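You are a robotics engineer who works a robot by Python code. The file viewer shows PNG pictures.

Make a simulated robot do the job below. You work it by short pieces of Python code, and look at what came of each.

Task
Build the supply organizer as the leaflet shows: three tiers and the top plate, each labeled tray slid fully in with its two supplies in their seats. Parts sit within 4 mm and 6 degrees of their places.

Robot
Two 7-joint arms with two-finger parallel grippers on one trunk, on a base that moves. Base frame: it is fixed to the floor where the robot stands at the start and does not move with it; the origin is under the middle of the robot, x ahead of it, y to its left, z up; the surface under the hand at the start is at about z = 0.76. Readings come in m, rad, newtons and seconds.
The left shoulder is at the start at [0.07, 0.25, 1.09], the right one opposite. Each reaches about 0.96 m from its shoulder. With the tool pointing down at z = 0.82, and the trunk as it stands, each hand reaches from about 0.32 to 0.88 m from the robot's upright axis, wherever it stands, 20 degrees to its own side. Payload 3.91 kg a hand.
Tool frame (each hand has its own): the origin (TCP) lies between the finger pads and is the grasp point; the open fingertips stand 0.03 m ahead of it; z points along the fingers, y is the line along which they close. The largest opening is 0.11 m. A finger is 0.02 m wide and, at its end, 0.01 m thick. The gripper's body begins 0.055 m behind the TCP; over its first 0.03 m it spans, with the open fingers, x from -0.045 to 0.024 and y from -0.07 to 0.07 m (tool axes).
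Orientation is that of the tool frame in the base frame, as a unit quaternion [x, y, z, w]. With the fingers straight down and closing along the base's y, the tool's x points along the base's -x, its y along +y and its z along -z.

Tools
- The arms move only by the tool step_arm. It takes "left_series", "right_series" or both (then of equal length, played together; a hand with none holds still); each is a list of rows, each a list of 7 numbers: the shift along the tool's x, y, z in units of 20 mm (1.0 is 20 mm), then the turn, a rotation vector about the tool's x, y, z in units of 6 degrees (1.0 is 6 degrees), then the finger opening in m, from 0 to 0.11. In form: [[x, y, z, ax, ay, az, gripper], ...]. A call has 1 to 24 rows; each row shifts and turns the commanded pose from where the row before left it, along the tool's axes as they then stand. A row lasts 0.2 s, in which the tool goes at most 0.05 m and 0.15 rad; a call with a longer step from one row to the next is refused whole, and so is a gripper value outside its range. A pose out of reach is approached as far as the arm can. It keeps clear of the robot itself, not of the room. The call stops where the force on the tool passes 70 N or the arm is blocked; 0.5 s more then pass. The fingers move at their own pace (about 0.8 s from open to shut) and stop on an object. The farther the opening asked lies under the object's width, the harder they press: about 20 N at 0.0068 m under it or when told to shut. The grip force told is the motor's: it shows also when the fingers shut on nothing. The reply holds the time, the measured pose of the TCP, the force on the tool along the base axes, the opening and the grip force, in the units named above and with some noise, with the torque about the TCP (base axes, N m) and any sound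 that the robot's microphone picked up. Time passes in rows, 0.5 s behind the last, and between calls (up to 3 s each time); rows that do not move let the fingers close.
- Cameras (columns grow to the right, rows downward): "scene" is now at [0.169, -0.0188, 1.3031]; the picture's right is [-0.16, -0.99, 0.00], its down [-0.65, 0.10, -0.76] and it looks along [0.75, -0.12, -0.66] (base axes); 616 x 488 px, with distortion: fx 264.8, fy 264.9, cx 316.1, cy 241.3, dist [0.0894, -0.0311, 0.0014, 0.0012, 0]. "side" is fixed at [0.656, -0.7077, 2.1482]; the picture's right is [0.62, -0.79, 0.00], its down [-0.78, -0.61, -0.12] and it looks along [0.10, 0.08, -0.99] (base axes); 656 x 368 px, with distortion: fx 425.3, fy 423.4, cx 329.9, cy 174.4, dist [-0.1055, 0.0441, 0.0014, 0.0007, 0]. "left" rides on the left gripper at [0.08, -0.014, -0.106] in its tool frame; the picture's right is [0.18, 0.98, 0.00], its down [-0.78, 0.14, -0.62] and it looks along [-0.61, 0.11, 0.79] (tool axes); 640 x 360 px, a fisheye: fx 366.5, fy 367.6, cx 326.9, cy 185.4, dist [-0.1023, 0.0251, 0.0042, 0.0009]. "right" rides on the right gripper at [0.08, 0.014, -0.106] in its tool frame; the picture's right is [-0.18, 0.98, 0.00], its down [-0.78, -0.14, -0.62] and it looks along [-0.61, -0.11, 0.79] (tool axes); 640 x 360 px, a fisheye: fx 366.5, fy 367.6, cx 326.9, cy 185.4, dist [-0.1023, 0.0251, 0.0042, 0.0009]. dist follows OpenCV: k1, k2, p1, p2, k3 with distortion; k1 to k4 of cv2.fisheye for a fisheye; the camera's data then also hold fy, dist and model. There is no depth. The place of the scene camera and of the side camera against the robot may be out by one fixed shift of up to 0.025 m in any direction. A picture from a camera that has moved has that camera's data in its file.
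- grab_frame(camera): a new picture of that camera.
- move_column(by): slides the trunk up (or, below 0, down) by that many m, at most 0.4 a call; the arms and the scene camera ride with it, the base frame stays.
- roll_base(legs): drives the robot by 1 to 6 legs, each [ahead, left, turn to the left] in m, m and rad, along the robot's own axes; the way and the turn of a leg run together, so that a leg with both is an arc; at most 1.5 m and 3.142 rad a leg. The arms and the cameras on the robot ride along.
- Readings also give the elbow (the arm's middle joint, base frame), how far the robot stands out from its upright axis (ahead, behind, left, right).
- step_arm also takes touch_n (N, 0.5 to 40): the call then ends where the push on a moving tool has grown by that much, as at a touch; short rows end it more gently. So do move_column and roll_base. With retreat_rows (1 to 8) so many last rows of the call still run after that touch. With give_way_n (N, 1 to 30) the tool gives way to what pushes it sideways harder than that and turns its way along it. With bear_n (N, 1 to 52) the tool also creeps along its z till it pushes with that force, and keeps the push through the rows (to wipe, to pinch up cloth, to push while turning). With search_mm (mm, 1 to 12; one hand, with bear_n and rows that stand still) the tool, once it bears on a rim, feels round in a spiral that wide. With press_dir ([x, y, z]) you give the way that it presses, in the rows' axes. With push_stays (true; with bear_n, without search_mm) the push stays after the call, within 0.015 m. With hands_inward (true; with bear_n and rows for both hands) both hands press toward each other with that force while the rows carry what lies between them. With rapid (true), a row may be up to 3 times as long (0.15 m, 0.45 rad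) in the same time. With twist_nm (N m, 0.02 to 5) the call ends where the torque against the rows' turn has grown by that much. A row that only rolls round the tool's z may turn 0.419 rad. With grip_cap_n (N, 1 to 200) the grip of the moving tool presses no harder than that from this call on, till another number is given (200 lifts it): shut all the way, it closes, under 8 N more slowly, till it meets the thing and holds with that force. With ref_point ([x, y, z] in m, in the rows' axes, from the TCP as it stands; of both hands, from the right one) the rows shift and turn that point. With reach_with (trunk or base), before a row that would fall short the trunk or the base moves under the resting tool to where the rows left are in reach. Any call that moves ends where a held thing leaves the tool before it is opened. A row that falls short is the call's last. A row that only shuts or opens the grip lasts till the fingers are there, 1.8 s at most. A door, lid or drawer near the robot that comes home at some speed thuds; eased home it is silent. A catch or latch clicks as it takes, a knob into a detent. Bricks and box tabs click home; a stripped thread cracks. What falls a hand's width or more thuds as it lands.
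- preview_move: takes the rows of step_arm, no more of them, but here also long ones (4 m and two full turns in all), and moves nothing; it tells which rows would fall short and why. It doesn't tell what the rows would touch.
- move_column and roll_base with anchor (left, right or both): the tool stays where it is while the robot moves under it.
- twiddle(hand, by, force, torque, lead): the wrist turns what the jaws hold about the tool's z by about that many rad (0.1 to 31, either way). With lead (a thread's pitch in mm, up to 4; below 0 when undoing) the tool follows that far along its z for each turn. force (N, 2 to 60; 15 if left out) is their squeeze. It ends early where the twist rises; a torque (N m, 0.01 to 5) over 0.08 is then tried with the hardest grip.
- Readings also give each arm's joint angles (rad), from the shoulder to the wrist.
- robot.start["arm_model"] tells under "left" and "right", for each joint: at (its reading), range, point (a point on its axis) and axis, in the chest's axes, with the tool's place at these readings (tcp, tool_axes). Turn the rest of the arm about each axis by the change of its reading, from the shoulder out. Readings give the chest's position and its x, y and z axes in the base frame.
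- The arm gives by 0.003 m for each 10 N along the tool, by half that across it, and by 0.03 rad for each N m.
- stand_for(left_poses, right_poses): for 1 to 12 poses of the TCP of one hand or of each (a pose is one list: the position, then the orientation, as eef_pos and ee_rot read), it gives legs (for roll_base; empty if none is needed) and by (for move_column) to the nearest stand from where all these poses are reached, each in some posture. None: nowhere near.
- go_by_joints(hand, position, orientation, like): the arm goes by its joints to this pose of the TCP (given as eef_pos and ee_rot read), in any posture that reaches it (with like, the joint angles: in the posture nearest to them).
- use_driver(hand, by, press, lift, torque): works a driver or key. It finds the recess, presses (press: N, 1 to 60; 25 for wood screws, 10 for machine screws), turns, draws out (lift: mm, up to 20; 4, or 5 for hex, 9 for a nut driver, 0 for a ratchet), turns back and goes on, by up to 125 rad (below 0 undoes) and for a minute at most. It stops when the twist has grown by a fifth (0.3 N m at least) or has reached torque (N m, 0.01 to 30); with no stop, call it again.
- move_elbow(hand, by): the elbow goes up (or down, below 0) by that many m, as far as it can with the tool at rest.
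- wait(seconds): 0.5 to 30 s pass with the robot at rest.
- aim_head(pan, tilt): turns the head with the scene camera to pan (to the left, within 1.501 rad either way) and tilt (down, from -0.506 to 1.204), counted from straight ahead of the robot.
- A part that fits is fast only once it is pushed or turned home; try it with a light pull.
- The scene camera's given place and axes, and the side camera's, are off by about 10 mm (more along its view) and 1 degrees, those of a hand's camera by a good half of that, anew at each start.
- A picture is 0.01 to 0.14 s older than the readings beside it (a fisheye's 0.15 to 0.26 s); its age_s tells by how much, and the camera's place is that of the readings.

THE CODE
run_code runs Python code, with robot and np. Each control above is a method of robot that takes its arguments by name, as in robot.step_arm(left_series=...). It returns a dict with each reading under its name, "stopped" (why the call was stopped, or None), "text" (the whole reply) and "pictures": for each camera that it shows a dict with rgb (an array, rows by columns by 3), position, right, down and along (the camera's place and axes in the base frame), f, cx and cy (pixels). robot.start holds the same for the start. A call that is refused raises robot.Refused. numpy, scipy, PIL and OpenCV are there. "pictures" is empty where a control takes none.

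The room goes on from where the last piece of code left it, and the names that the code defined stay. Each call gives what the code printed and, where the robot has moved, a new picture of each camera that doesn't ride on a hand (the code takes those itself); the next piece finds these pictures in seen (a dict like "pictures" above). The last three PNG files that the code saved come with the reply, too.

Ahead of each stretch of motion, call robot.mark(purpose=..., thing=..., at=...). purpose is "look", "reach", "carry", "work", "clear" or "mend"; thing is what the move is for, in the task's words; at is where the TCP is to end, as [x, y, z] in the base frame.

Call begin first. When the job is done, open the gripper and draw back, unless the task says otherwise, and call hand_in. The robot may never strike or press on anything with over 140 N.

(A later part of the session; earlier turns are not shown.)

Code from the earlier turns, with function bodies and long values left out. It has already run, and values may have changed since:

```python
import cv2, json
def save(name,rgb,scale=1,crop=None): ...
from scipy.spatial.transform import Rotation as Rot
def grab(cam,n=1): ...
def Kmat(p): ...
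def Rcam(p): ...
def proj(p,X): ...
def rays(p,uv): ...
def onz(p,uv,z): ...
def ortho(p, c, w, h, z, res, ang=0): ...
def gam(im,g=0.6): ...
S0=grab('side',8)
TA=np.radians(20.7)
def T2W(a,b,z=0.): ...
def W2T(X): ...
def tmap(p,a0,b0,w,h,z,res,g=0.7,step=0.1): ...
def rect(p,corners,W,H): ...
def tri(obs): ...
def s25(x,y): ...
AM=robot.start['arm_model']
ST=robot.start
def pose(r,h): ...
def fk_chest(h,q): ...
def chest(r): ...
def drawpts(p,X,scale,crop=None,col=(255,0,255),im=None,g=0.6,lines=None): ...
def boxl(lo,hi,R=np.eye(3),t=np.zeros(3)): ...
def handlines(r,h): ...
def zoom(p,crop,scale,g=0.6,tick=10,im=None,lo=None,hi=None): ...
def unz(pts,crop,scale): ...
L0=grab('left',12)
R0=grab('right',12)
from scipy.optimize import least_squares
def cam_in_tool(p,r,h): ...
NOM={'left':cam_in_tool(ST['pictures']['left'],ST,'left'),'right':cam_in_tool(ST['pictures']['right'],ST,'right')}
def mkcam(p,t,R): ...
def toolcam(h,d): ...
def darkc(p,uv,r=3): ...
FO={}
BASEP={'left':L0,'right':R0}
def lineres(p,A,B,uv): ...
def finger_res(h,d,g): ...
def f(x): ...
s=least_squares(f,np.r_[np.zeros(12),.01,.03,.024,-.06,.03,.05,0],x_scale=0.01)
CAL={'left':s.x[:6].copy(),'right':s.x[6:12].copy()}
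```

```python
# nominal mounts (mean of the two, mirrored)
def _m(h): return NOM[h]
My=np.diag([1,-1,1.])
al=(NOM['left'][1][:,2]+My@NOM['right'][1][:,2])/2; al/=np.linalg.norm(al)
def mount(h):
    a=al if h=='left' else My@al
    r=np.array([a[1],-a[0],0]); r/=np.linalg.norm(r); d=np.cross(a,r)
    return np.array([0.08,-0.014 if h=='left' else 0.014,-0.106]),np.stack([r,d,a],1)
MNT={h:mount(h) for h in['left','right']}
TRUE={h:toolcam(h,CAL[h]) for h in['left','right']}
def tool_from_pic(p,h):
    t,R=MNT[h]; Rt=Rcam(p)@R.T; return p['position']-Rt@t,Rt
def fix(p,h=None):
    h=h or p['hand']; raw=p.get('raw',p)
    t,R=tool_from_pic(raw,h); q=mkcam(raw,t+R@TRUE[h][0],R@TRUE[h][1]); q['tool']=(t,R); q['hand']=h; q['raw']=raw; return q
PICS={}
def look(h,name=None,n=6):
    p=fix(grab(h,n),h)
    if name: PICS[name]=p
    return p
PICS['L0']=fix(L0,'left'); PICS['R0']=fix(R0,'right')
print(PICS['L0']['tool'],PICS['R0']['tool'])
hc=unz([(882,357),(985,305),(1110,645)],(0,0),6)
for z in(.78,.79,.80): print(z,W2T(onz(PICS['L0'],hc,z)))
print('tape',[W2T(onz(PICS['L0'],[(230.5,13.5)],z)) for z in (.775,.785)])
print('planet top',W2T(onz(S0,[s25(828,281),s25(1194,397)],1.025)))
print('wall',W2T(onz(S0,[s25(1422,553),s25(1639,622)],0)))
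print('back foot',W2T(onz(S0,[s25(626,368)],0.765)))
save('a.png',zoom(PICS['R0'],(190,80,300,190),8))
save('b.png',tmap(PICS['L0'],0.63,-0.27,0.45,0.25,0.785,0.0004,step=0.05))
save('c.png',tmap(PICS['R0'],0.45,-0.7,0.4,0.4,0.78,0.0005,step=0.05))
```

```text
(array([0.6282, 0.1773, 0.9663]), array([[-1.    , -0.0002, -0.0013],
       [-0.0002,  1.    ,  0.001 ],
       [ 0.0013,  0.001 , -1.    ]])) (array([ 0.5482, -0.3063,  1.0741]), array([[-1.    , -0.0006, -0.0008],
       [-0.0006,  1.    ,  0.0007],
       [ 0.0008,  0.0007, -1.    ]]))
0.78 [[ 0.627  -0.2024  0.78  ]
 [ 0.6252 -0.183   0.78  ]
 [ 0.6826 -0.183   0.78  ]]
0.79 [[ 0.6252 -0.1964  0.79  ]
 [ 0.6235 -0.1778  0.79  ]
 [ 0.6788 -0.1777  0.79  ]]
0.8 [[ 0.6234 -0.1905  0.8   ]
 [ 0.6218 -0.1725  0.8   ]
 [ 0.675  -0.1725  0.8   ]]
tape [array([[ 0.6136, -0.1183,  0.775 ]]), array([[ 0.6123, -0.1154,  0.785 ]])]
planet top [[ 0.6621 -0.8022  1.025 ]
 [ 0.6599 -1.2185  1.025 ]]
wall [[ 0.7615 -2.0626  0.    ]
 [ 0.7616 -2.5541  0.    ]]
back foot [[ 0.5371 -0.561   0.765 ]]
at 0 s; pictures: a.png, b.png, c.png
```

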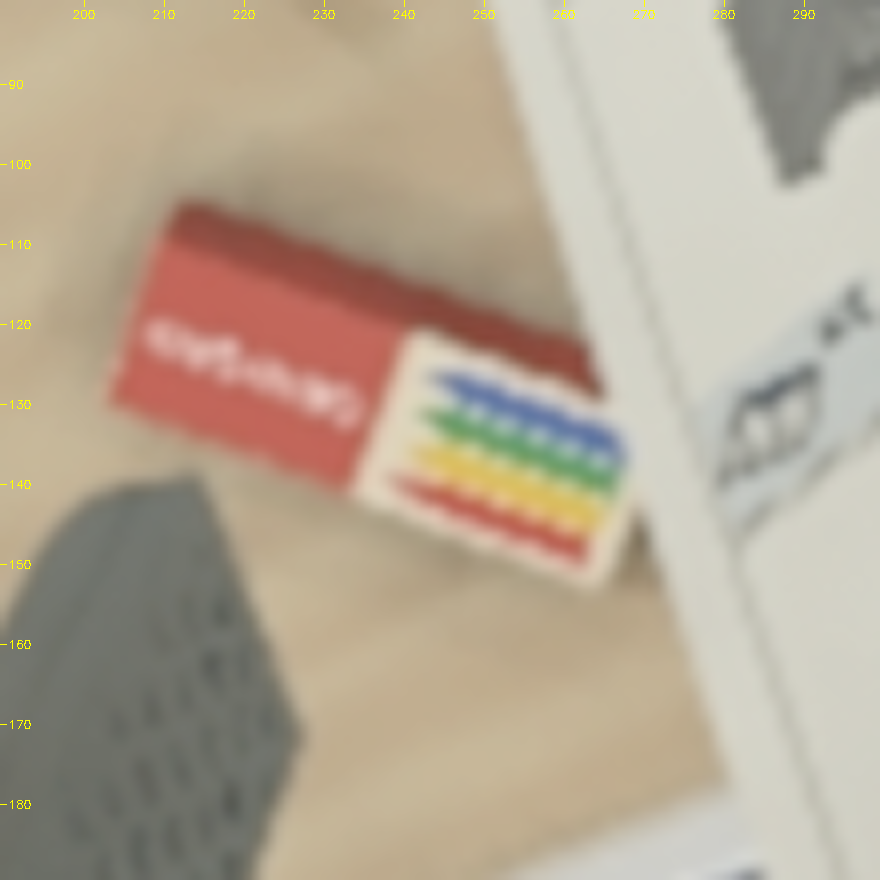

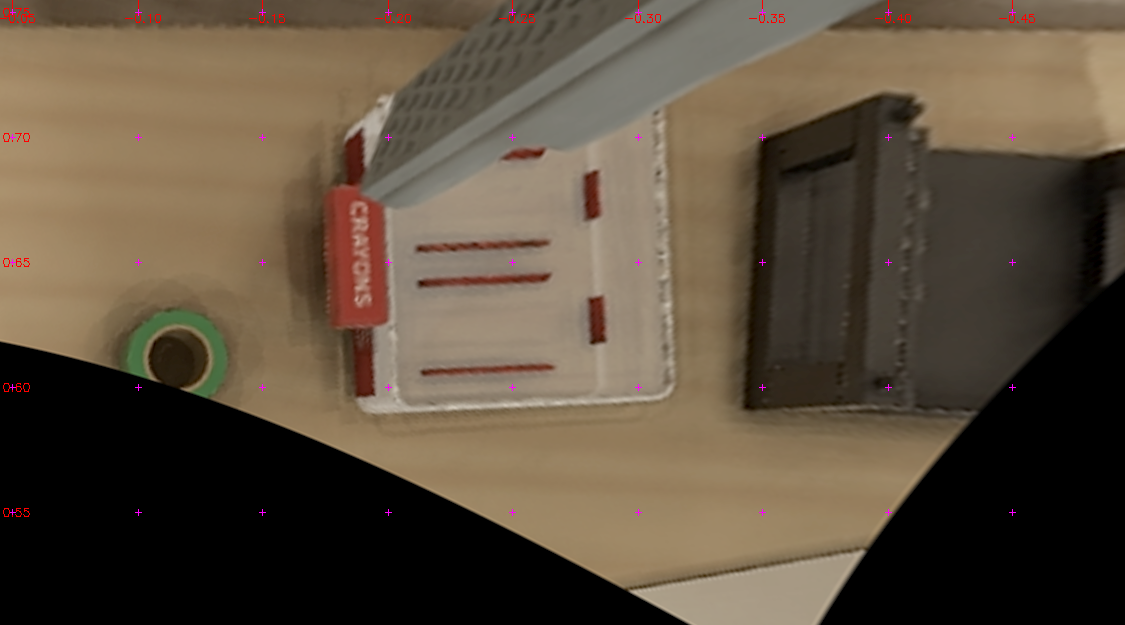

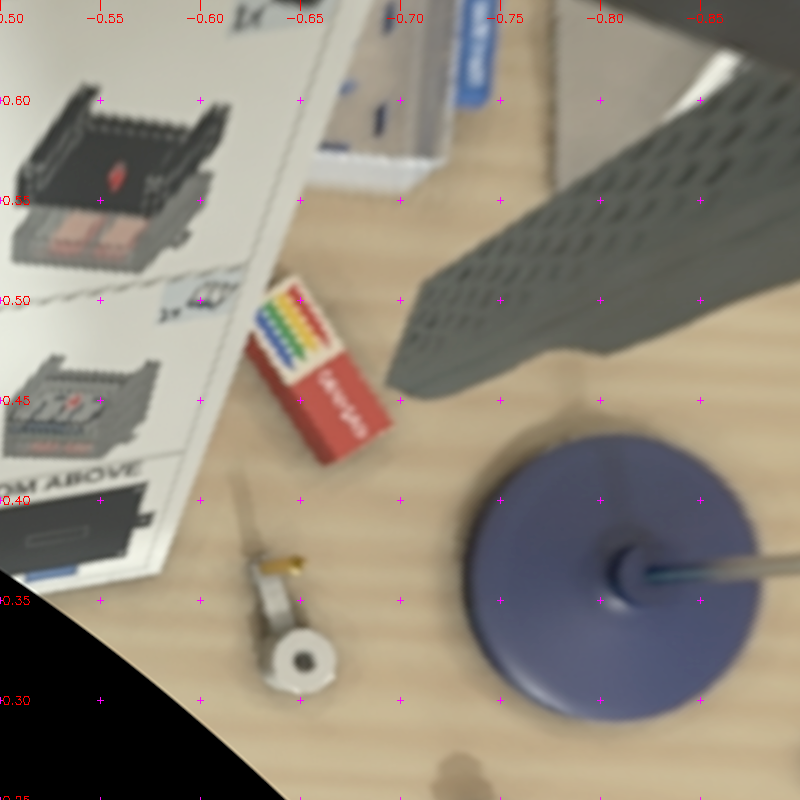

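```python
from scipy.spatial.transform import Slerp
RD=np.diag([-1.,1,-1])
def Rz(a): return Rot.from_euler('z',a).as_matrix()
def HP(psi,lean=0,roll=0):
    # psi: heading of tool -x in the table frame (deg); lean>0: fingers point ahead
    return Rz(TA+np.radians(psi))@Rot.from_euler('y',-np.radians(lean)).as_matrix()@Rot.from_euler('x',np.radians(roll)).as_matrix()@RD
LAST=dict(ST)
def upd(r):
    global LAST
    for k,v in r.items():
        if k not in('pictures',): LAST[k]=v
    return r
def cur(h):
    return tool_from_pic(robot.grab_frame(camera=h)['pictures'][h],h)
def desc(t,R):
    Q=Rz(-TA)@R@RD; e=Rot.from_matrix(Q).as_euler('ZYX',degrees=True)
    return 'T=%s psi %.2f lean %.2f roll %.2f'%(np.round(W2T(t),4),e[0],-e[1],e[2])
def dense(start,w0,wps,blend=0.04):
    # wps: (pos,R,width); rounded corners
    P=[start[0]]+[w[0] for w in wps]; Rs=Rot.from_matrix([start[1]]+[w[1] for w in wps]); W=[w0]+[w[2] for w in wps]
    n=len(P); P=np.array(P); ang=[(Rs[i].inv()*Rs[i+1]).magnitude() for i in range(n-1)]
    L=np.array([max(np.linalg.norm(P[i+1]-P[i]),ang[i]/3,1e-4) for i in range(n-1)]); S=np.r_[0,np.cumsum(L)]
    s=np.linspace(0,S[-1],600); sl=Slerp(S,Rs)
    def lin(u): return np.stack([np.interp(u,S,P[:,k]) for k in range(3)],-1)
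    pos=lin(s); rot=sl(s).as_matrix(); w=np.interp(s,S,W)
    for i in range(1,n-1):
        d=min(blend,L[i-1]/2,L[i]/2); m=np.abs(s-S[i])<d
        if m.any():
            u=((s[m]-S[i]+d)/(2*d))[:,None]; A=lin(S[i]-d);B=lin(S[i]+d)
            pos[m]=(1-u)**2*A+2*u*(1-u)*P[i]+u*u*B
            ra=(Rs[i].inv()*sl(S[i]-d)).as_rotvec(); rb=(Rs[i].inv()*sl(S[i]+d)).as_rotvec()
            rot[m]=(Rs[i]*Rot.from_rotvec((1-u)**2*ra+u*u*rb)).as_matrix()
    return pos,rot,w
def plan(start,w0,wps,v=0.04,n=None,blend=0.04,ease=(2.5,3)):
    pos,rot,w=dense(start,w0,wps,blend)
    dp=np.linalg.norm(np.diff(pos,axis=0),axis=1); da=(Rot.from_matrix(rot[:-1]).inv()*Rot.from_matrix(rot[1:])).magnitude()
    c=np.r_[0,np.cumsum(np.maximum(dp/v,da/min(0.14,v*3.6))+1e-9)]
    def prof(N):
        k=np.arange(N)+.5; return np.minimum(1,np.minimum((k+.3)/ease[0],(N-k+.1)/ease[1]))
    N=1
    while prof(N).sum()<c[-1]: N+=1
    if n: N=max(N,n)
    u=np.cumsum(prof(N)); u=u/u[-1]*c[-1]
    idx=np.interp(u,c,np.arange(len(c))); sl=Slerp(np.arange(len(c)),Rot.from_matrix(rot))
    return [(np.array([np.interp(i,np.arange(len(c)),pos[:,k]) for k in range(3)]),sl(i).as_matrix(),float(np.interp(i,np.arange(len(c)),w))) for i in idx]
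def torows(start,ps):
    t,R=start; rows=[]
    for p,Q,w in ps:
        rows.append([float(x) for x in np.r_[R.T@(p-t)/0.02,Rot.from_matrix(R.T@Q).as_rotvec()/np.radians(6),min(max(w,0),0.11)]]); t,R=p,Q
    return rows
def ik(h,q,p,R,c,Rc,it=30):
    q=np.array(q,float); rg=np.array(AM[h]['range']); pc=Rc.T@(p-c-Rc@np.array([.004,0,-.002])); Rr=Rc.T@R
    for _ in range(it):
        t,Q,pts,ax=fk_chest(h,q); e=np.r_[pc-t,Rot.from_matrix(Rr@Q.T).as_rotvec()*0.3]
        if np.linalg.norm(e)<2e-4: break
        J=np.vstack([np.cross(ax,t-pts).T,ax.T*0.3]); free=np.ones(7)
        for _ in range(3):
            Jf=J*free; dq=Jf.T@np.linalg.solve(Jf@Jf.T+1e-4*np.eye(6),e)
            bad=((q+dq<rg[:,0])|(q+dq>rg[:,1]))&(free>0)
            if not bad.any(): break
            free[bad]=0
        q=np.clip(q+dq*min(1,0.3/np.abs(dq).max()),rg[:,0],rg[:,1])
    return q,np.linalg.norm(e)
# obstacles as point clouds (table frame)
def quad(A,B,C,D,n=30):
    u,v=np.meshgrid(np.linspace(0,1,n),np.linspace(0,1,n)); u=u.reshape(-1,1);v=v.reshape(-1,1)
    return (np.array(A)*(1-u)+np.array(B)*u)*(1-v)+(np.array(D)*(1-u)+np.array(C)*u)*v
def rod(a,b,z1): return np.array([[a,b,z] for z in np.arange(.76,z1,.005)])
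from scipy.spatial import cKDTree
OB={'supply':np.vstack([quad((.437,-.146,1.025),(.505,-.553,1.025),(.363,-.578,.76),(.292,-.17,.76),45),quad((.437,-.146,1.025),(.505,-.553,1.025),(.55,-.546,.76),(.48,-.139,.76),45)]),
    'planet':np.vstack([quad((.673,-.787,1.025),(.672,-1.21,1.025),(.526,-1.21,.76),(.526,-.787,.76),45),quad((.673,-.787,1.025),(.672,-1.21,1.025),(.72,-1.21,.76),(.72,-.787,.76),45)]),
    'pins':np.vstack([rod(.358,-.812,.89),rod(.36,-.635,.83),rod(.26,-1.09,.9),rod(.23,-1.19,.86),rod(.42,-.99,.825),rod(.38,-.058,.86)])}
TREES={k:cKDTree(v) for k,v in OB.items()}
def spheres(h,q,p,R,w,c,Rc):
    pts=fk_chest(h,q)[2]@Rc.T+c; S=[]
    for u in np.linspace(0,1,9): S.append((pts[1]*(1-u)+pts[3]*u,.065,'upper'))
    for u in np.linspace(0,1,12): S.append((pts[3]*(1-u)+pts[5]*u,.062-.008*u,'fore'))
    for z in(-.135,-.115): S.append((p+R@[0,0,z],.042,'wrist'))
    for y in np.linspace(-.04,.04,5): S.append((p+R@[0,y,-.08],.03,'body'))
    S.append((p+R@[.09,0,-.118],.033,'cam'))
    for s_ in(-1,1):
        for z in np.linspace(-.055,.02,6): S.append((p+R@[0,s_*(w/2+.007),z],.012,'finger'))
    return S
def clearance(h,q,p,R,w,c,Rc):
    S=spheres(h,q,p,R,w,c,Rc); X=W2T(np.array([s[0] for s in S])); r=np.array([s[1] for s in S]); out={}
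    for k,t in TREES.items():
        d=t.query(X)[0]-r; i=d.argmin(); out[k]=(d[i],S[i][2])
    d=0.765-X[:,0]-r; i=d.argmin(); out['wall']=(d[i],S[i][2])
    return out
def sim(h,ps,q=None,ch=None,verbose=True):
    q=np.array(LAST[h+'_joint angles']) if q is None else q; c,Rc=ch or chest(LAST); worst={}; emax=0; rg=np.array(AM[h]['range']); mm=9
    for i,(p,R,w) in enumerate(ps):
        q,e=ik(h,q,p,R,c,Rc); emax=max(emax,e); mm=min(mm,np.minimum(q-rg[:,0],rg[:,1]-q).min())
        for k,(d,nm) in clearance(h,q,p,R,w,c,Rc).items():
            if k not in worst or d<worst[k][0]: worst[k]=(round(float(d),3),nm,i)
    if verbose: print(h,'n',len(ps),'ikerr %.4f'%emax,'margin %.2f'%mm,'q',np.round(q,2),'elbow',np.round(W2T(fk_chest(h,q)[2][3]@Rc.T+c),2),{k:v for k,v in worst.items() if v[0]<0.08})
    return q
c0,Rc0=chest(LAST)
for up in(0,0.08,0.15,0.22):
    print('up',up); ch=(c0+[0,0,up],Rc0)
    sL=(PICS['L0']['tool'][0]+[0,0,up],PICS['L0']['tool'][1]); sR=(PICS['R0']['tool'][0]+[0,0,up],PICS['R0']['tool'][1])
    ps=plan(sL,.11,[(T2W(.652,-.187,.90),HP(-88),.085)]); q=sim('left',ps,ch=ch)
    sim('left',plan(ps[-1][:2],.085,[(T2W(.652,-.187,.80),HP(-88),.085)]),q,ch)
    ps=plan(sR,.11,[(T2W(.44,-.67,1.08+up/3),HP(15),.08),(T2W(.467,-.657,.89),HP(33),.06)]); q=sim('right',ps,ch=ch)
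    sim('right',plan(ps[-1][:2],.06,[(T2W(.467,-.657,.795),HP(33),.06)]),q,ch)
```

```text
up 0
left n 11 ikerr 0.0002 margin 0.00 q [ 1.34  0.28 -1.18  1.32  1.27 -1.82 -0.21] elbow [0.54 0.16 1.01] {'wall': (0.043, 'body', 9)}
left n 5 ikerr 0.0001 margin 0.20 q [ 1.22  0.28 -1.25  1.29  1.18 -1.68 -0.24] elbow [0.53 0.16 0.96] {'wall': (0.043, 'body', 0)}
right n 12 ikerr 0.2173 margin 0.00 q [ 1.5   0.94 -1.14  1.66 -1.63  1.95 -2.95] elbow [ 0.1  -0.64  1.08] {'supply': (0.039, 'body', 11)}
right n 5 ikerr 0.2857 margin 0.05 q [ 1.5   0.93 -1.14  1.63 -1.63  1.96 -2.95] elbow [ 0.11 -0.64  1.08] {'supply': (0.029, 'body', 2), 'pins': (0.069, 'body', 4)}
up 0.08
left n 11 ikerr 0.0002 margin 0.00 q [ 1.24  0.28 -1.24  1.3   1.2  -1.71 -0.23] elbow [0.53 0.16 1.05] {'wall': (0.043, 'body', 9)}
left n 5 ikerr 0.0001 margin 0.32 q [ 1.13  0.26 -1.3   1.21  1.12 -1.55 -0.28] elbow [0.52 0.16 1.01] {'wall': (0.043, 'body', 0)}
right n 13 ikerr 0.2716 margin 0.00 q [ 1.57  0.98 -1.26  1.72 -1.6   1.87 -2.92] elbow [ 0.09 -0.64  1.18] {'supply': (0.039, 'body', 12)}
right n 5 ikerr 0.3010 margin 0.08 q [ 1.27  0.92 -1.26  1.63 -1.86  1.67 -2.92] elbow [ 0.1  -0.63  1.1 ] {'supply': (0.029, 'body', 2), 'pins': (0.069, 'body', 4)}
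up 0.15
left n 11 ikerr 0.0001 margin 0.01 q [ 1.16  0.27 -1.28  1.25  1.14 -1.6  -0.26] elbow [0.52 0.16 1.09] {'wall': (0.043, 'body', 9)}
left n 5 ikerr 0.0001 margin 0.43 q [ 1.06  0.22 -1.34  1.09  1.08 -1.44 -0.33] elbow [0.5  0.15 1.05] {'wall': (0.043, 'body', 0)}
right n 14 ikerr 0.3062 margin 0.00 q [ 1.58  1.01 -1.35  1.77 -1.63  1.78 -2.88] elbow [ 0.08 -0.65  1.24] {'supply': (0.039, 'body', 13)}
right n 5 ikerr 0.3861 margin 0.12 q [ 1.58  1.01 -1.35  1.78 -1.62  1.78 -2.88] elbow [ 0.07 -0.65  1.24] {'supply': (0.029, 'body', 2), 'pins': (0.069, 'body', 4)}
up 0.22
left n 11 ikerr 0.0001 margin 0.01 q [ 1.09  0.24 -1.32  1.15  1.1  -1.49 -0.3 ] elbow [0.51 0.16 1.13] {'wall': (0.043, 'body', 9)}
left n 5 ikerr 0.0002 margin 0.54 q [ 0.99  0.16 -1.37  0.92  1.05 -1.31 -0.4 ] elbow [0.48 0.13 1.1 ] {'wall': (0.043, 'body', 0)}
right n 15 ikerr 0.3450 margin 0.00 q [ 1.57  1.01 -1.43  1.8  -1.66  1.71 -2.83] elbow [ 0.07 -0.65  1.31] {'supply': (0.039, 'body', 14)}
right n 5 ikerr 0.4280 margin 0.18 q [ 1.57  0.98 -1.43  1.78 -1.7   1.78 -2.83] elbow [ 0.09 -0.64  1.31] {'supply': (0.029, 'body', 2), 'pins': (0.069, 'body', 4)}
at 0 s; pictures: none, as the robot has not moved
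```

```python
WID={'left':0.11,'right':0.11}
LOG=[]
def brief(r,hs=('left','right')):
    print('stopped:',r.get('stopped'),'| t',r.get('time'))
    for h in hs:
        t,R=cur(h); print(' ',h,desc(t,R),'| read',np.round(W2T(np.array(r[h+'_eef_pos'])),4),'F',np.round(Rz(-TA)@np.array(r[h+'_ft_force']),1),'Tq',np.round(Rz(-TA)@np.array(r[h+'_torque']),2),'w',r[h+'_width'],'g',r[h+'_grasp_force'])
        print('    q',r[h+'_joint angles'],'elbow',np.round(W2T(np.array(r[h+'_elbow'])),2))
        LOG.append((h,t,R,np.array(r[h+'_eef_pos']),r[h+'_ee_rot']))
    print('  chest',np.round(W2T(np.array(r['chest position'])),3))
    known=('time','left_','right_','trunk','robot x','stands','chest','head')
    ex=[l for l in r['text'].split('\n') if not l.startswith(known)]
    if ex: print('  ',ex)
def mk(h,wps,start=None,**k):
    start=start or cur(h); ps=plan(start,WID[h],wps,**k); return start,ps
def run(h,start,ps,check=True,**kw):
    rows=torows(start,ps)
    if check:
        pv=robot.preview_move(**{h+'_series':rows[:24]})['text']
        if 'every row is in reach' not in pv: print('PREVIEW',pv); return None
    assert len(rows)<=24,len(rows)
    r=upd(robot.step_arm(**{h+'_series':rows},**kw)); WID[h]=ps[-1][2]; brief(r,(h,)); return r
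def mark(p,thing,at): robot.mark(purpose=p,thing=thing,at=[float(x) for x in at])
tgt=T2W(.652,-.187,.885)
st,ps=mk('left',[(tgt,HP(-87.4),.085)]); sim('left',ps)
mark('reach','crayons tray',tgt)
r=run('left',st,ps)
p=look('left','L1'); save('a.png',gam(p['rgb'],.7),2.5)
```

```text
left n 11 ikerr 0.0002 margin 0.00 q [ 1.32  0.28 -1.19  1.32  1.25 -1.8  -0.2 ] elbow [0.54 0.16 1.  ] {'wall': (0.043, 'body', 9)}
stopped: None | t 3.5
  left T=[ 0.6521 -0.1861  0.8861] psi -87.44 lean -0.09 roll -0.10 | read [ 0.6536 -0.1885  0.8865] F [-0.7 -0.6  0.1] Tq [ 0.    0.   -0.03] w 0.085 g 0.0
    q [1.415, 0.305, -1.344, 1.319, 1.379, -1.707, -0.182] elbow [0.55 0.17 1.03]
  chest [ 0.004 -0.002  1.088]
   ["left joints allow a turn about the tool's z of: [2.793, -3.316]"]
at 4 s; pictures: scene, side, a.png
```

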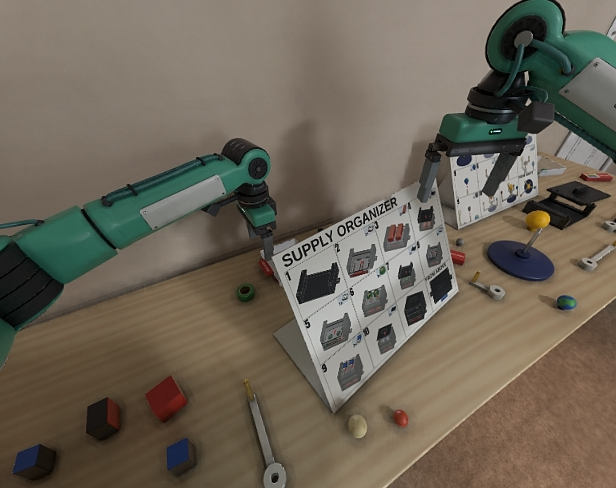

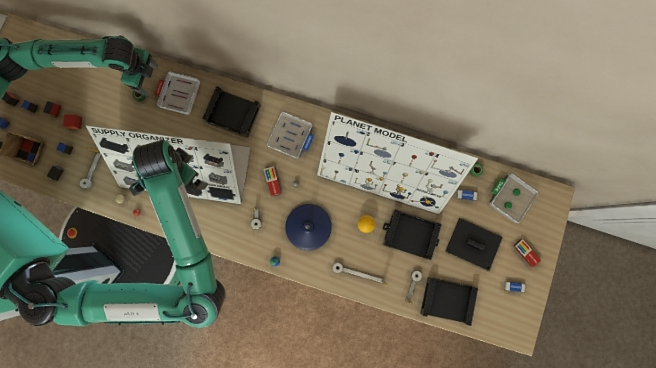

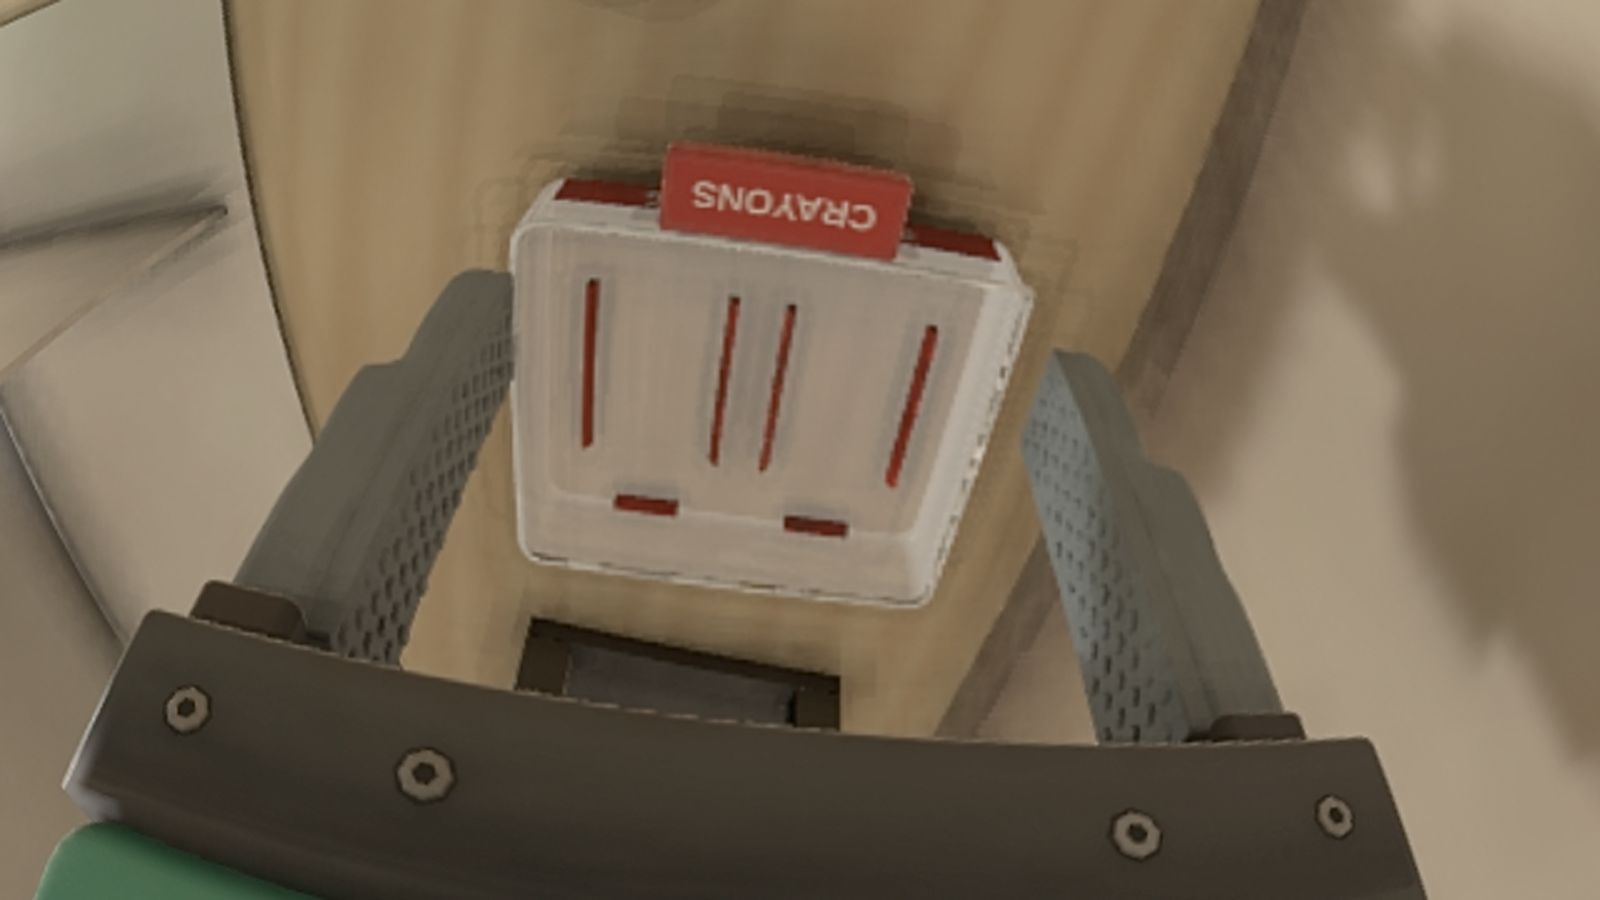

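```python
save('a.png',zoom(PICS['L1'],(190,45,430,265),6,g=.8))
save('b.png',zoom(PICS['L0'],(45,10,205,170),8,g=.8))
```

```text
at 4 s; pictures: a.png, b.png
```

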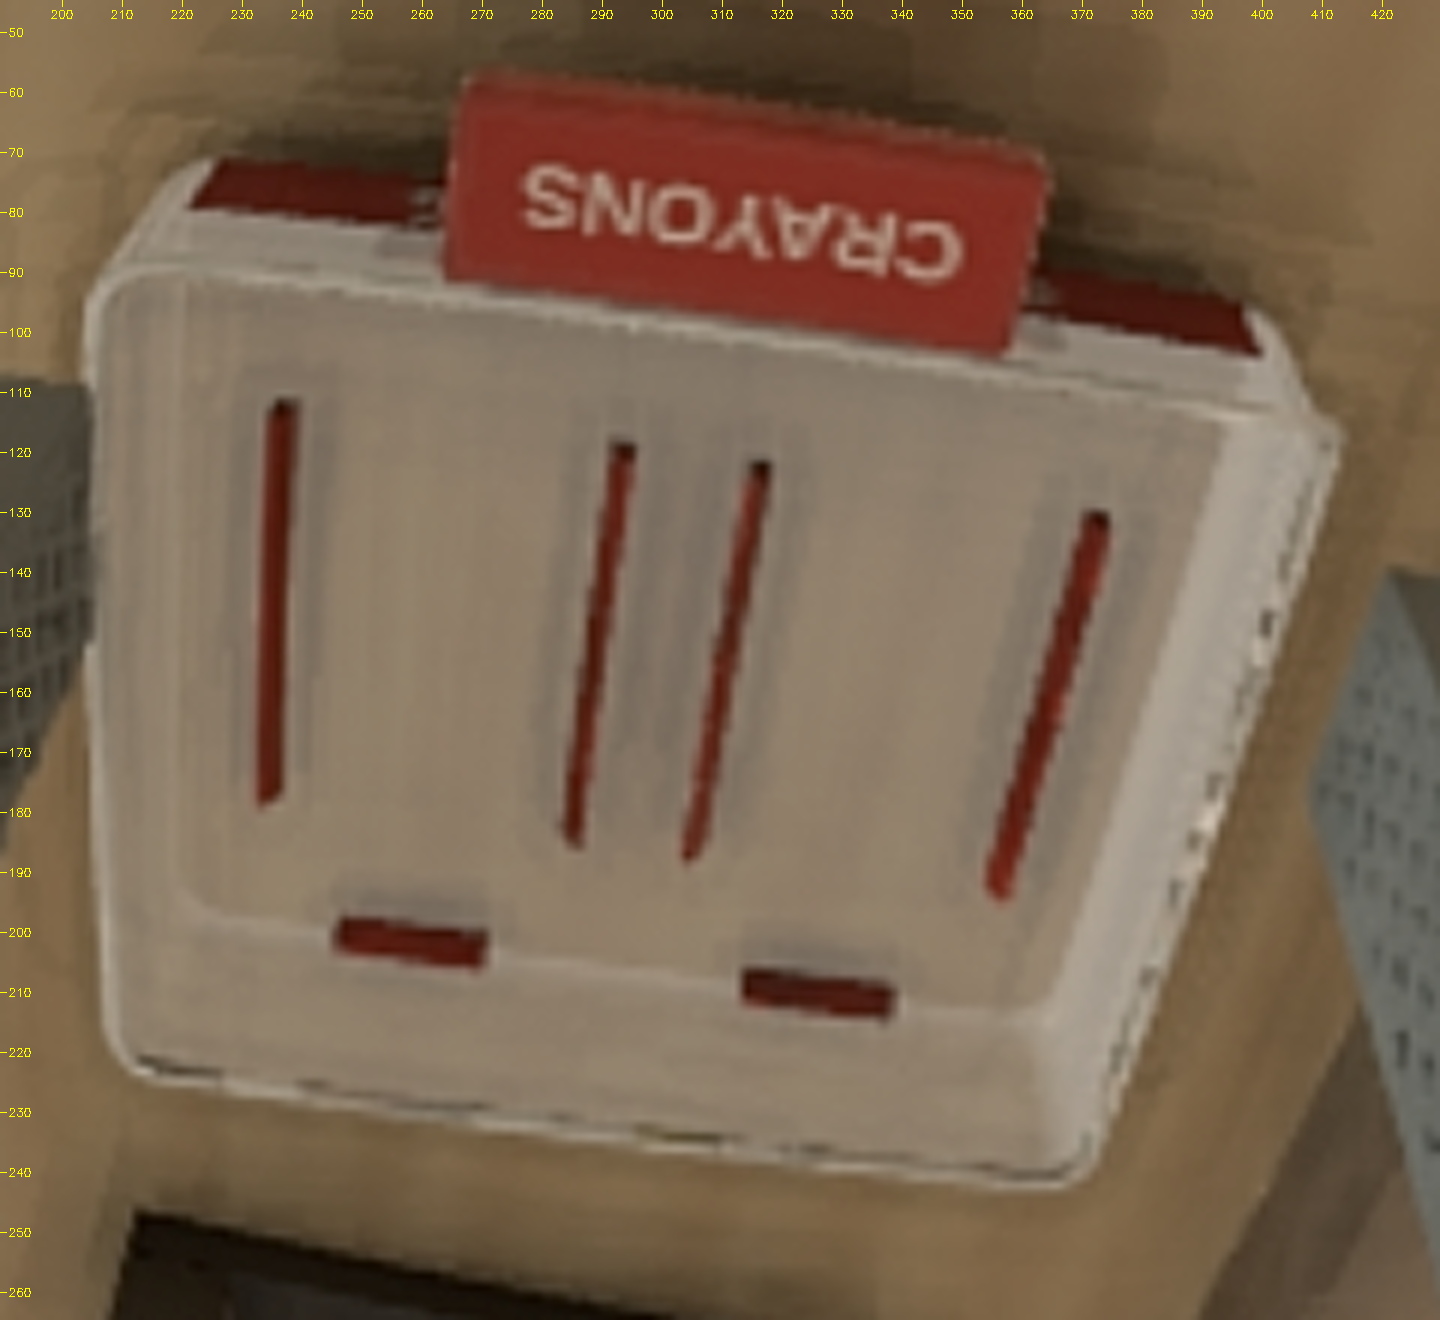

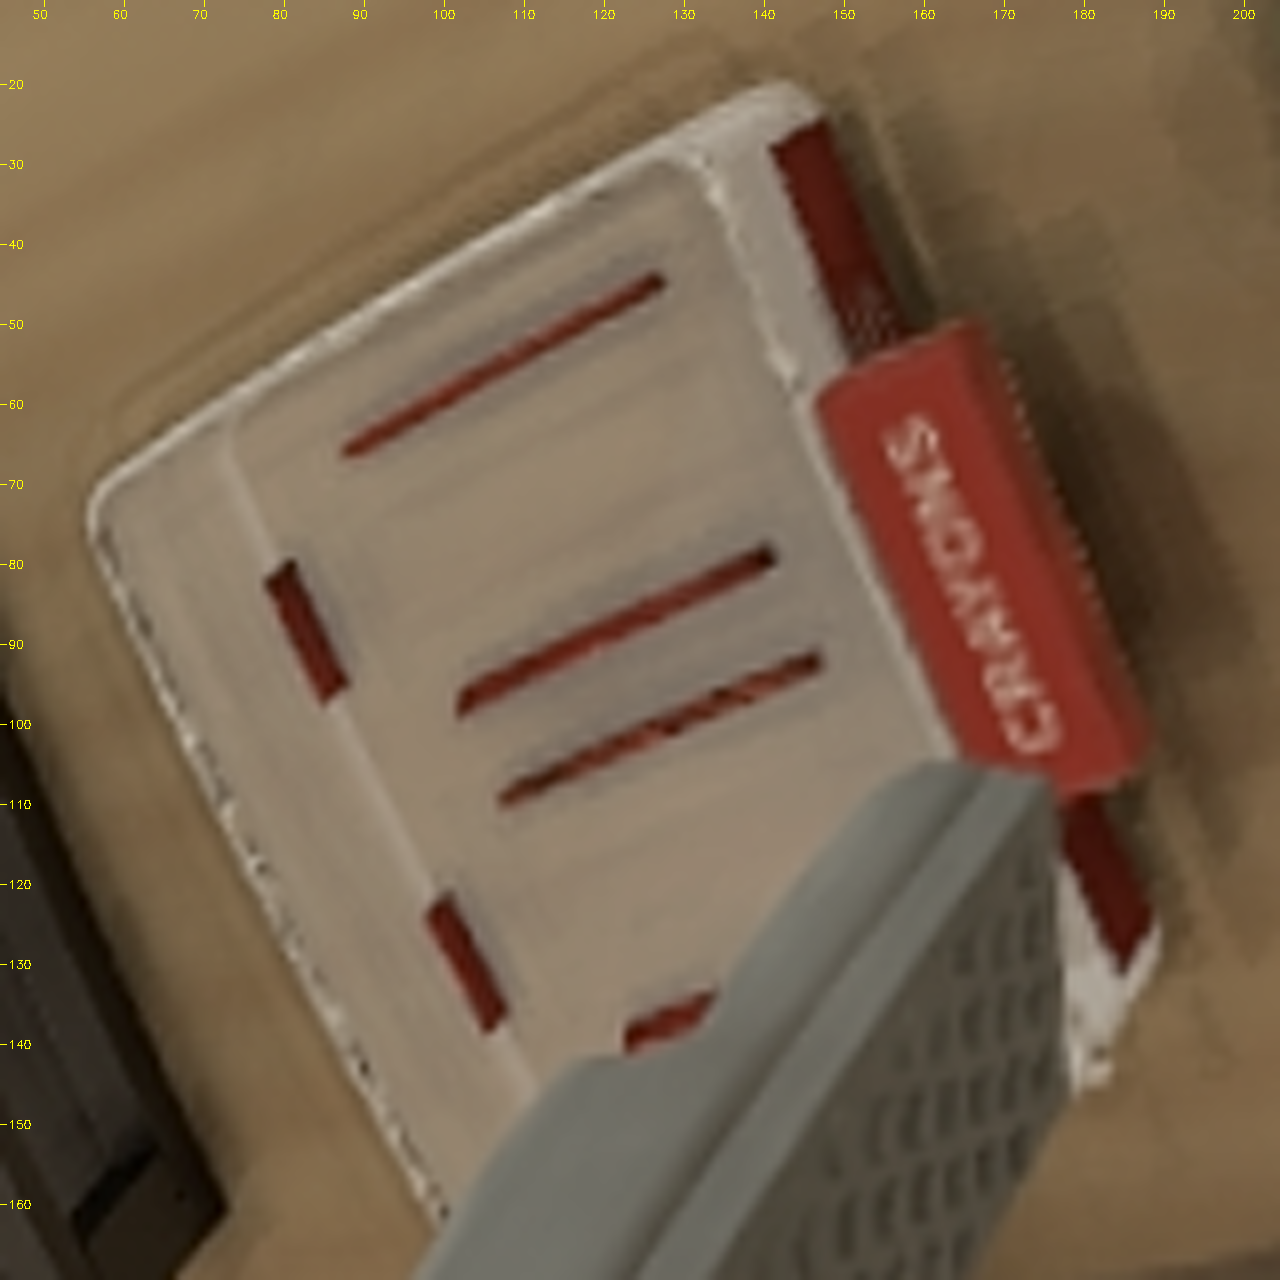

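```python
M01={'rib1 front':((285,405),(657,281)),'rib1 back':((268,803),(346,453)),'rib2 front':((623,448),(768,553)),'rib2 back':((571,846),(460,710)),
'rib3 front':((760,467),(816,661)),'rib3 back':((690,858),(503,800)),'rib4 back':((1000,898),(628,1047)),
'stop1 c':((410,942),(306,632)),'stop2 c':((817,993),(466,964)),
'stop1 bl':((340,917),(293,561)),'stop1 tr':((482,968),(326,707)),'stop2 bl':((745,968),(448,893)),'stop2 tr':((888,1019),(487,1034)),
'band top l':((190,206),(770,148)),'band bot l':((222,157),(824,119)),'band top r':((1262,355),(1124,976)),'band bot r':((1243,303),(1156,915)),
'handle back l':((442,277),(815,400)),'S':((555,197),(912,443)),'C':((930,253),(1032,730)),'O':((690,214),(947,540)),
'handle fr l':((470,76),(975,318)),'handle fr r':((1047,156),(1152,735)),'tier corner':((135,1209),(228,1210)),
'rim bl':((118,1062),(90,500))}
OBS01={k:(unz([v[0]],(190,45),6)[0],unz([v[1]],(45,10),8)[0]) for k,v in M01.items()}
TR={}
for k,(u1,u0) in OBS01.items():
    X,e=tri([(PICS['L1'],u1),(PICS['L0'],u0)]); TR[k]=X; print(k.ljust(14),W2T(X),np.round(np.array(e)*1000,2))
```

```text
rib1 front     [ 0.608  -0.227   0.7659] [0.42 0.42]
rib1 back      [ 0.6103 -0.2813  0.7674] [0.45 0.45]
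rib2 front     [ 0.6459 -0.2259  0.7651] [0.46 0.46]
rib2 back      [ 0.6483 -0.2763  0.7719] [0.67 0.67]
rib3 front     [ 0.6611 -0.225   0.7655] [0.55 0.55]
rib3 back      [ 0.663  -0.278   0.7687] [0.43 0.43]
rib4 back      [ 0.7006 -0.2732  0.7725] [0.51 0.51]
stop1 c        [ 0.6302 -0.2994  0.7682] [0.41 0.41]
stop2 c        [ 0.6825 -0.2952  0.7703] [0.24 0.24]
stop1 bl       [ 0.6207 -0.2987  0.7662] [0.62 0.62]
stop1 tr       [ 0.6399 -0.2966  0.7737] [0.53 0.53]
stop2 bl       [ 0.6733 -0.2965  0.7661] [0.37 0.37]
stop2 tr       [ 0.6909 -0.2924  0.7761] [0.36 0.36]
band top l     [ 0.5975 -0.1994  0.7777] [0.39 0.39]
band bot l     [ 0.5978 -0.1987  0.7652] [0.43 0.43]
band top r     [ 0.7081 -0.195   0.7758] [0.57 0.57]
band bot r     [ 0.7097 -0.1971  0.7578] [0.18 0.18]
handle back l  [ 0.6255 -0.1976  0.7895] [0.57 0.57]
S              [ 0.6345 -0.1886  0.7879] [0.28 0.28]
C              [ 0.6696 -0.186   0.7905] [0.6 0.6]
O              [ 0.647  -0.189   0.7866] [0.18 0.18]
handle fr l    [ 0.6244 -0.1795  0.7824] [0.59 0.59]
handle fr r    [ 0.6805 -0.18    0.7741] [0.02 0.02]
tier corner    [ 0.6306 -0.1709  0.9343] [4.91 4.91]
rim bl         [ 0.5965 -0.3059  0.7915] [0.65 0.65]
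at 4 s; pictures: none, as the robot has not moved
```

```python
def omap(p,c,psi,w,h,z,res,g=0.7,step=0.01,lo=None,hi=None):
    # local map: up = heading psi (table frame); grid in local u (up), v (left), mm
    im=ortho(p,T2W(c[0],c[1]),w,h,z,res,TA+np.radians(psi)).astype(np.float32)
    if hi is not None: im=np.clip((im-(lo or 0))/(hi-(lo or 0)),0,1)*255
    im=gam(im,g).copy(); H,W=im.shape[:2]
    if step:
        n=int(w/2/step); m=int(h/2/step)
        for i in range(-n,n+1):
            x=int(round(W/2-i*step/res))
            if i%2==0: cv2.putText(im,'%d'%round(i*step*1000),(x-10,12),0,0.38,(255,255,0),1)
            for j in range(-m,m+1):
                y=int(round(H/2-j*step/res)); cv2.drawMarker(im,(x,y),(0,255,255),cv2.MARKER_CROSS,5 if (i or j) else 15,1)
        for j in range(-m,m+1):
            if j%2==0: cv2.putText(im,'%d'%round(j*step*1000),(2,int(round(H/2-j*step/res))+4),0,0.38,(255,255,0),1)
    return im
c=(.6545,-.2515)
save('a.png',np.hstack([omap(PICS[k],c,-87.6,.16,.17,.7905,.0002) for k in('L1','L0')]))
save('b.png',np.hstack([omap(PICS[k],c,-87.6,.16,.17,.766,.0002) for k in('L1','L0')]))
```

```text
at 4 s; pictures: a.png, b.png
```

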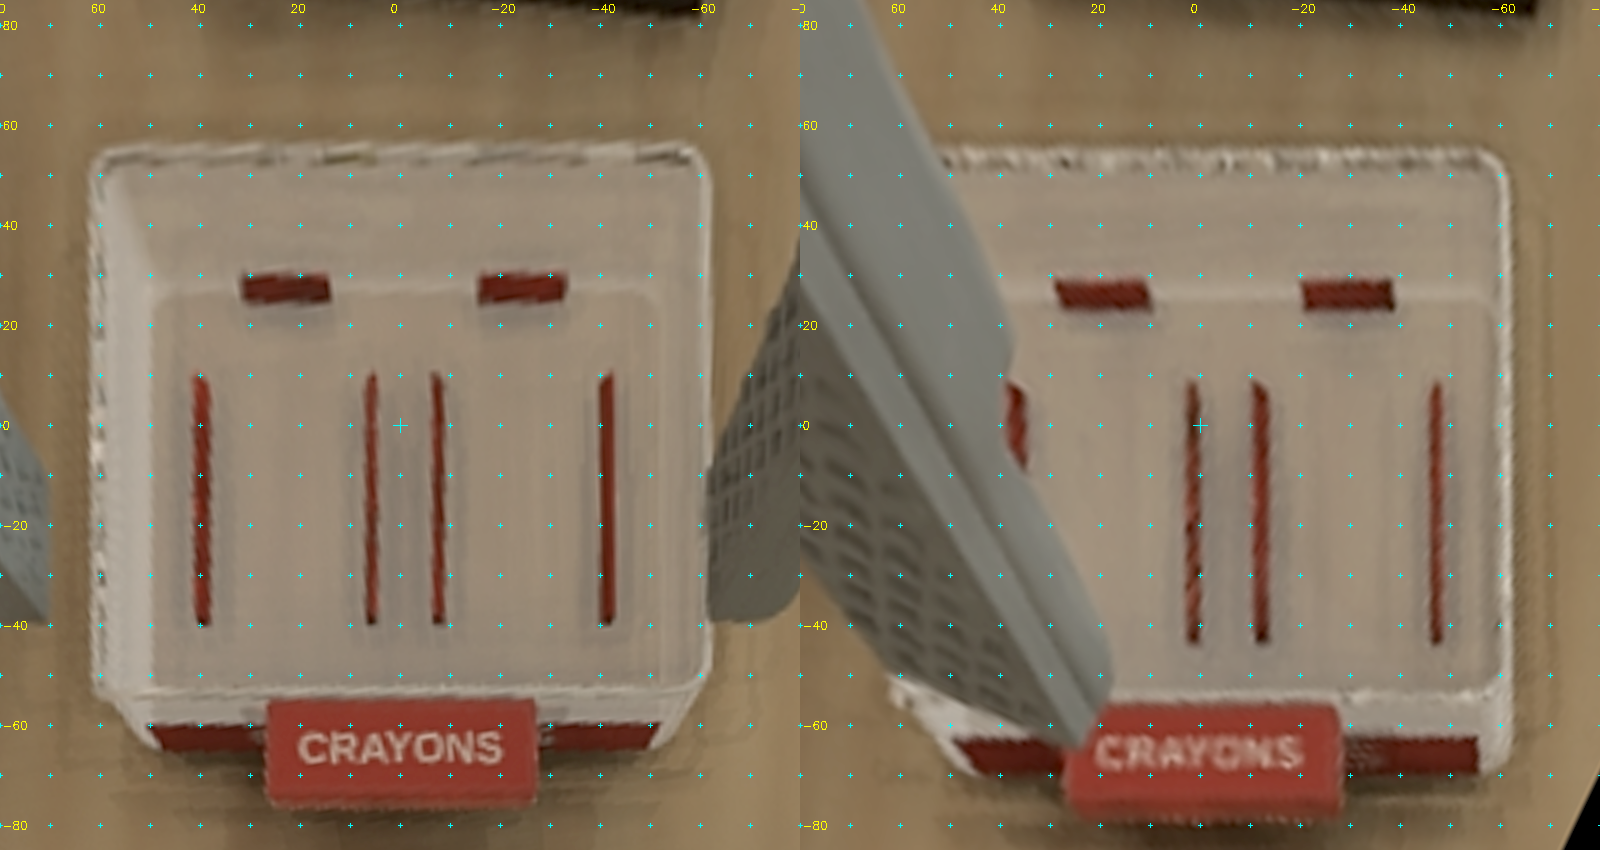

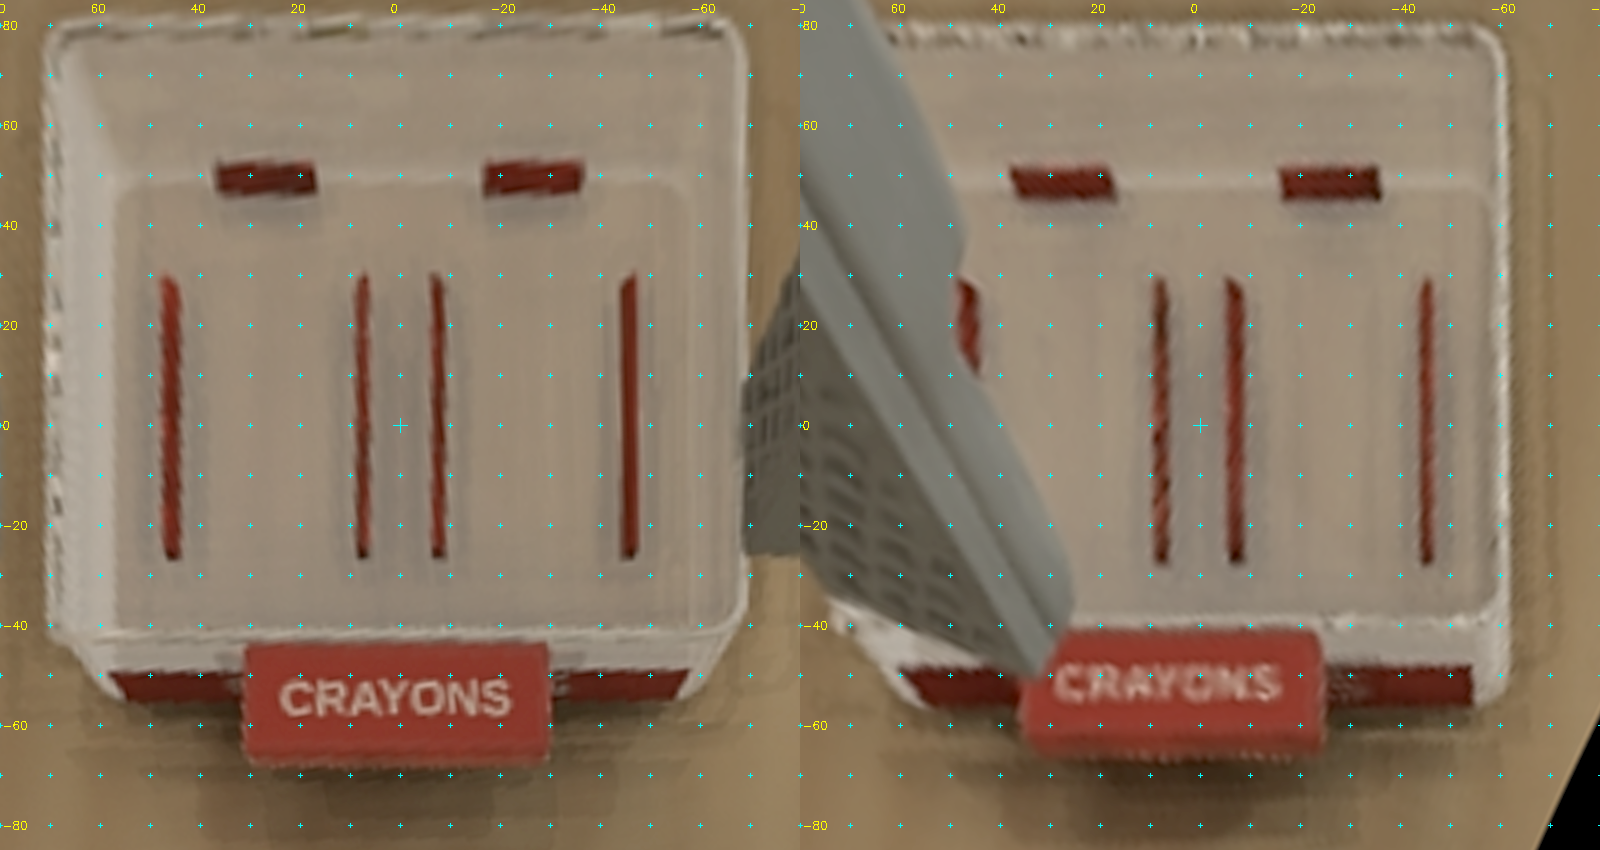

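```python
def loc(c,psi,u,v,z):
    s=np.radians(psi); return T2W(c[0]+u*np.cos(s)-v*np.sin(s),c[1]+u*np.sin(s)+v*np.cos(s),z)
REDC=(.6545,-.2515); REDPSI=-87.6
tgt=loc(REDC,REDPSI,-.067,0,.798)
st,ps=mk('left',[(tgt,HP(REDPSI),.072)],v=.025)
ps+=[(tgt,HP(REDPSI),0.0)]
mark('reach','crayons tray',tgt)
r=run('left',st,ps)
p=look('left','L2'); save('a.png',gam(p['rgb'],.7),2.5)
```

```text
stopped: None | t 6.0
  left T=[ 0.6503 -0.1832  0.7984] psi -87.47 lean 0.25 roll 0.23 | read [ 0.6514 -0.1851  0.7992] F [-0.5  0.9  0.2] Tq [-0.05 -0.05  0.04] w 0.0554 g 19.5
    q [1.295, 0.307, -1.393, 1.3, 1.288, -1.58, -0.197] elbow [0.54 0.17 0.99]
  chest [ 0.004 -0.003  1.093]
   ["left joints allow a turn about the tool's z of: [2.793, -3.316]"]
at 6 s; pictures: scene, side, a.png
```

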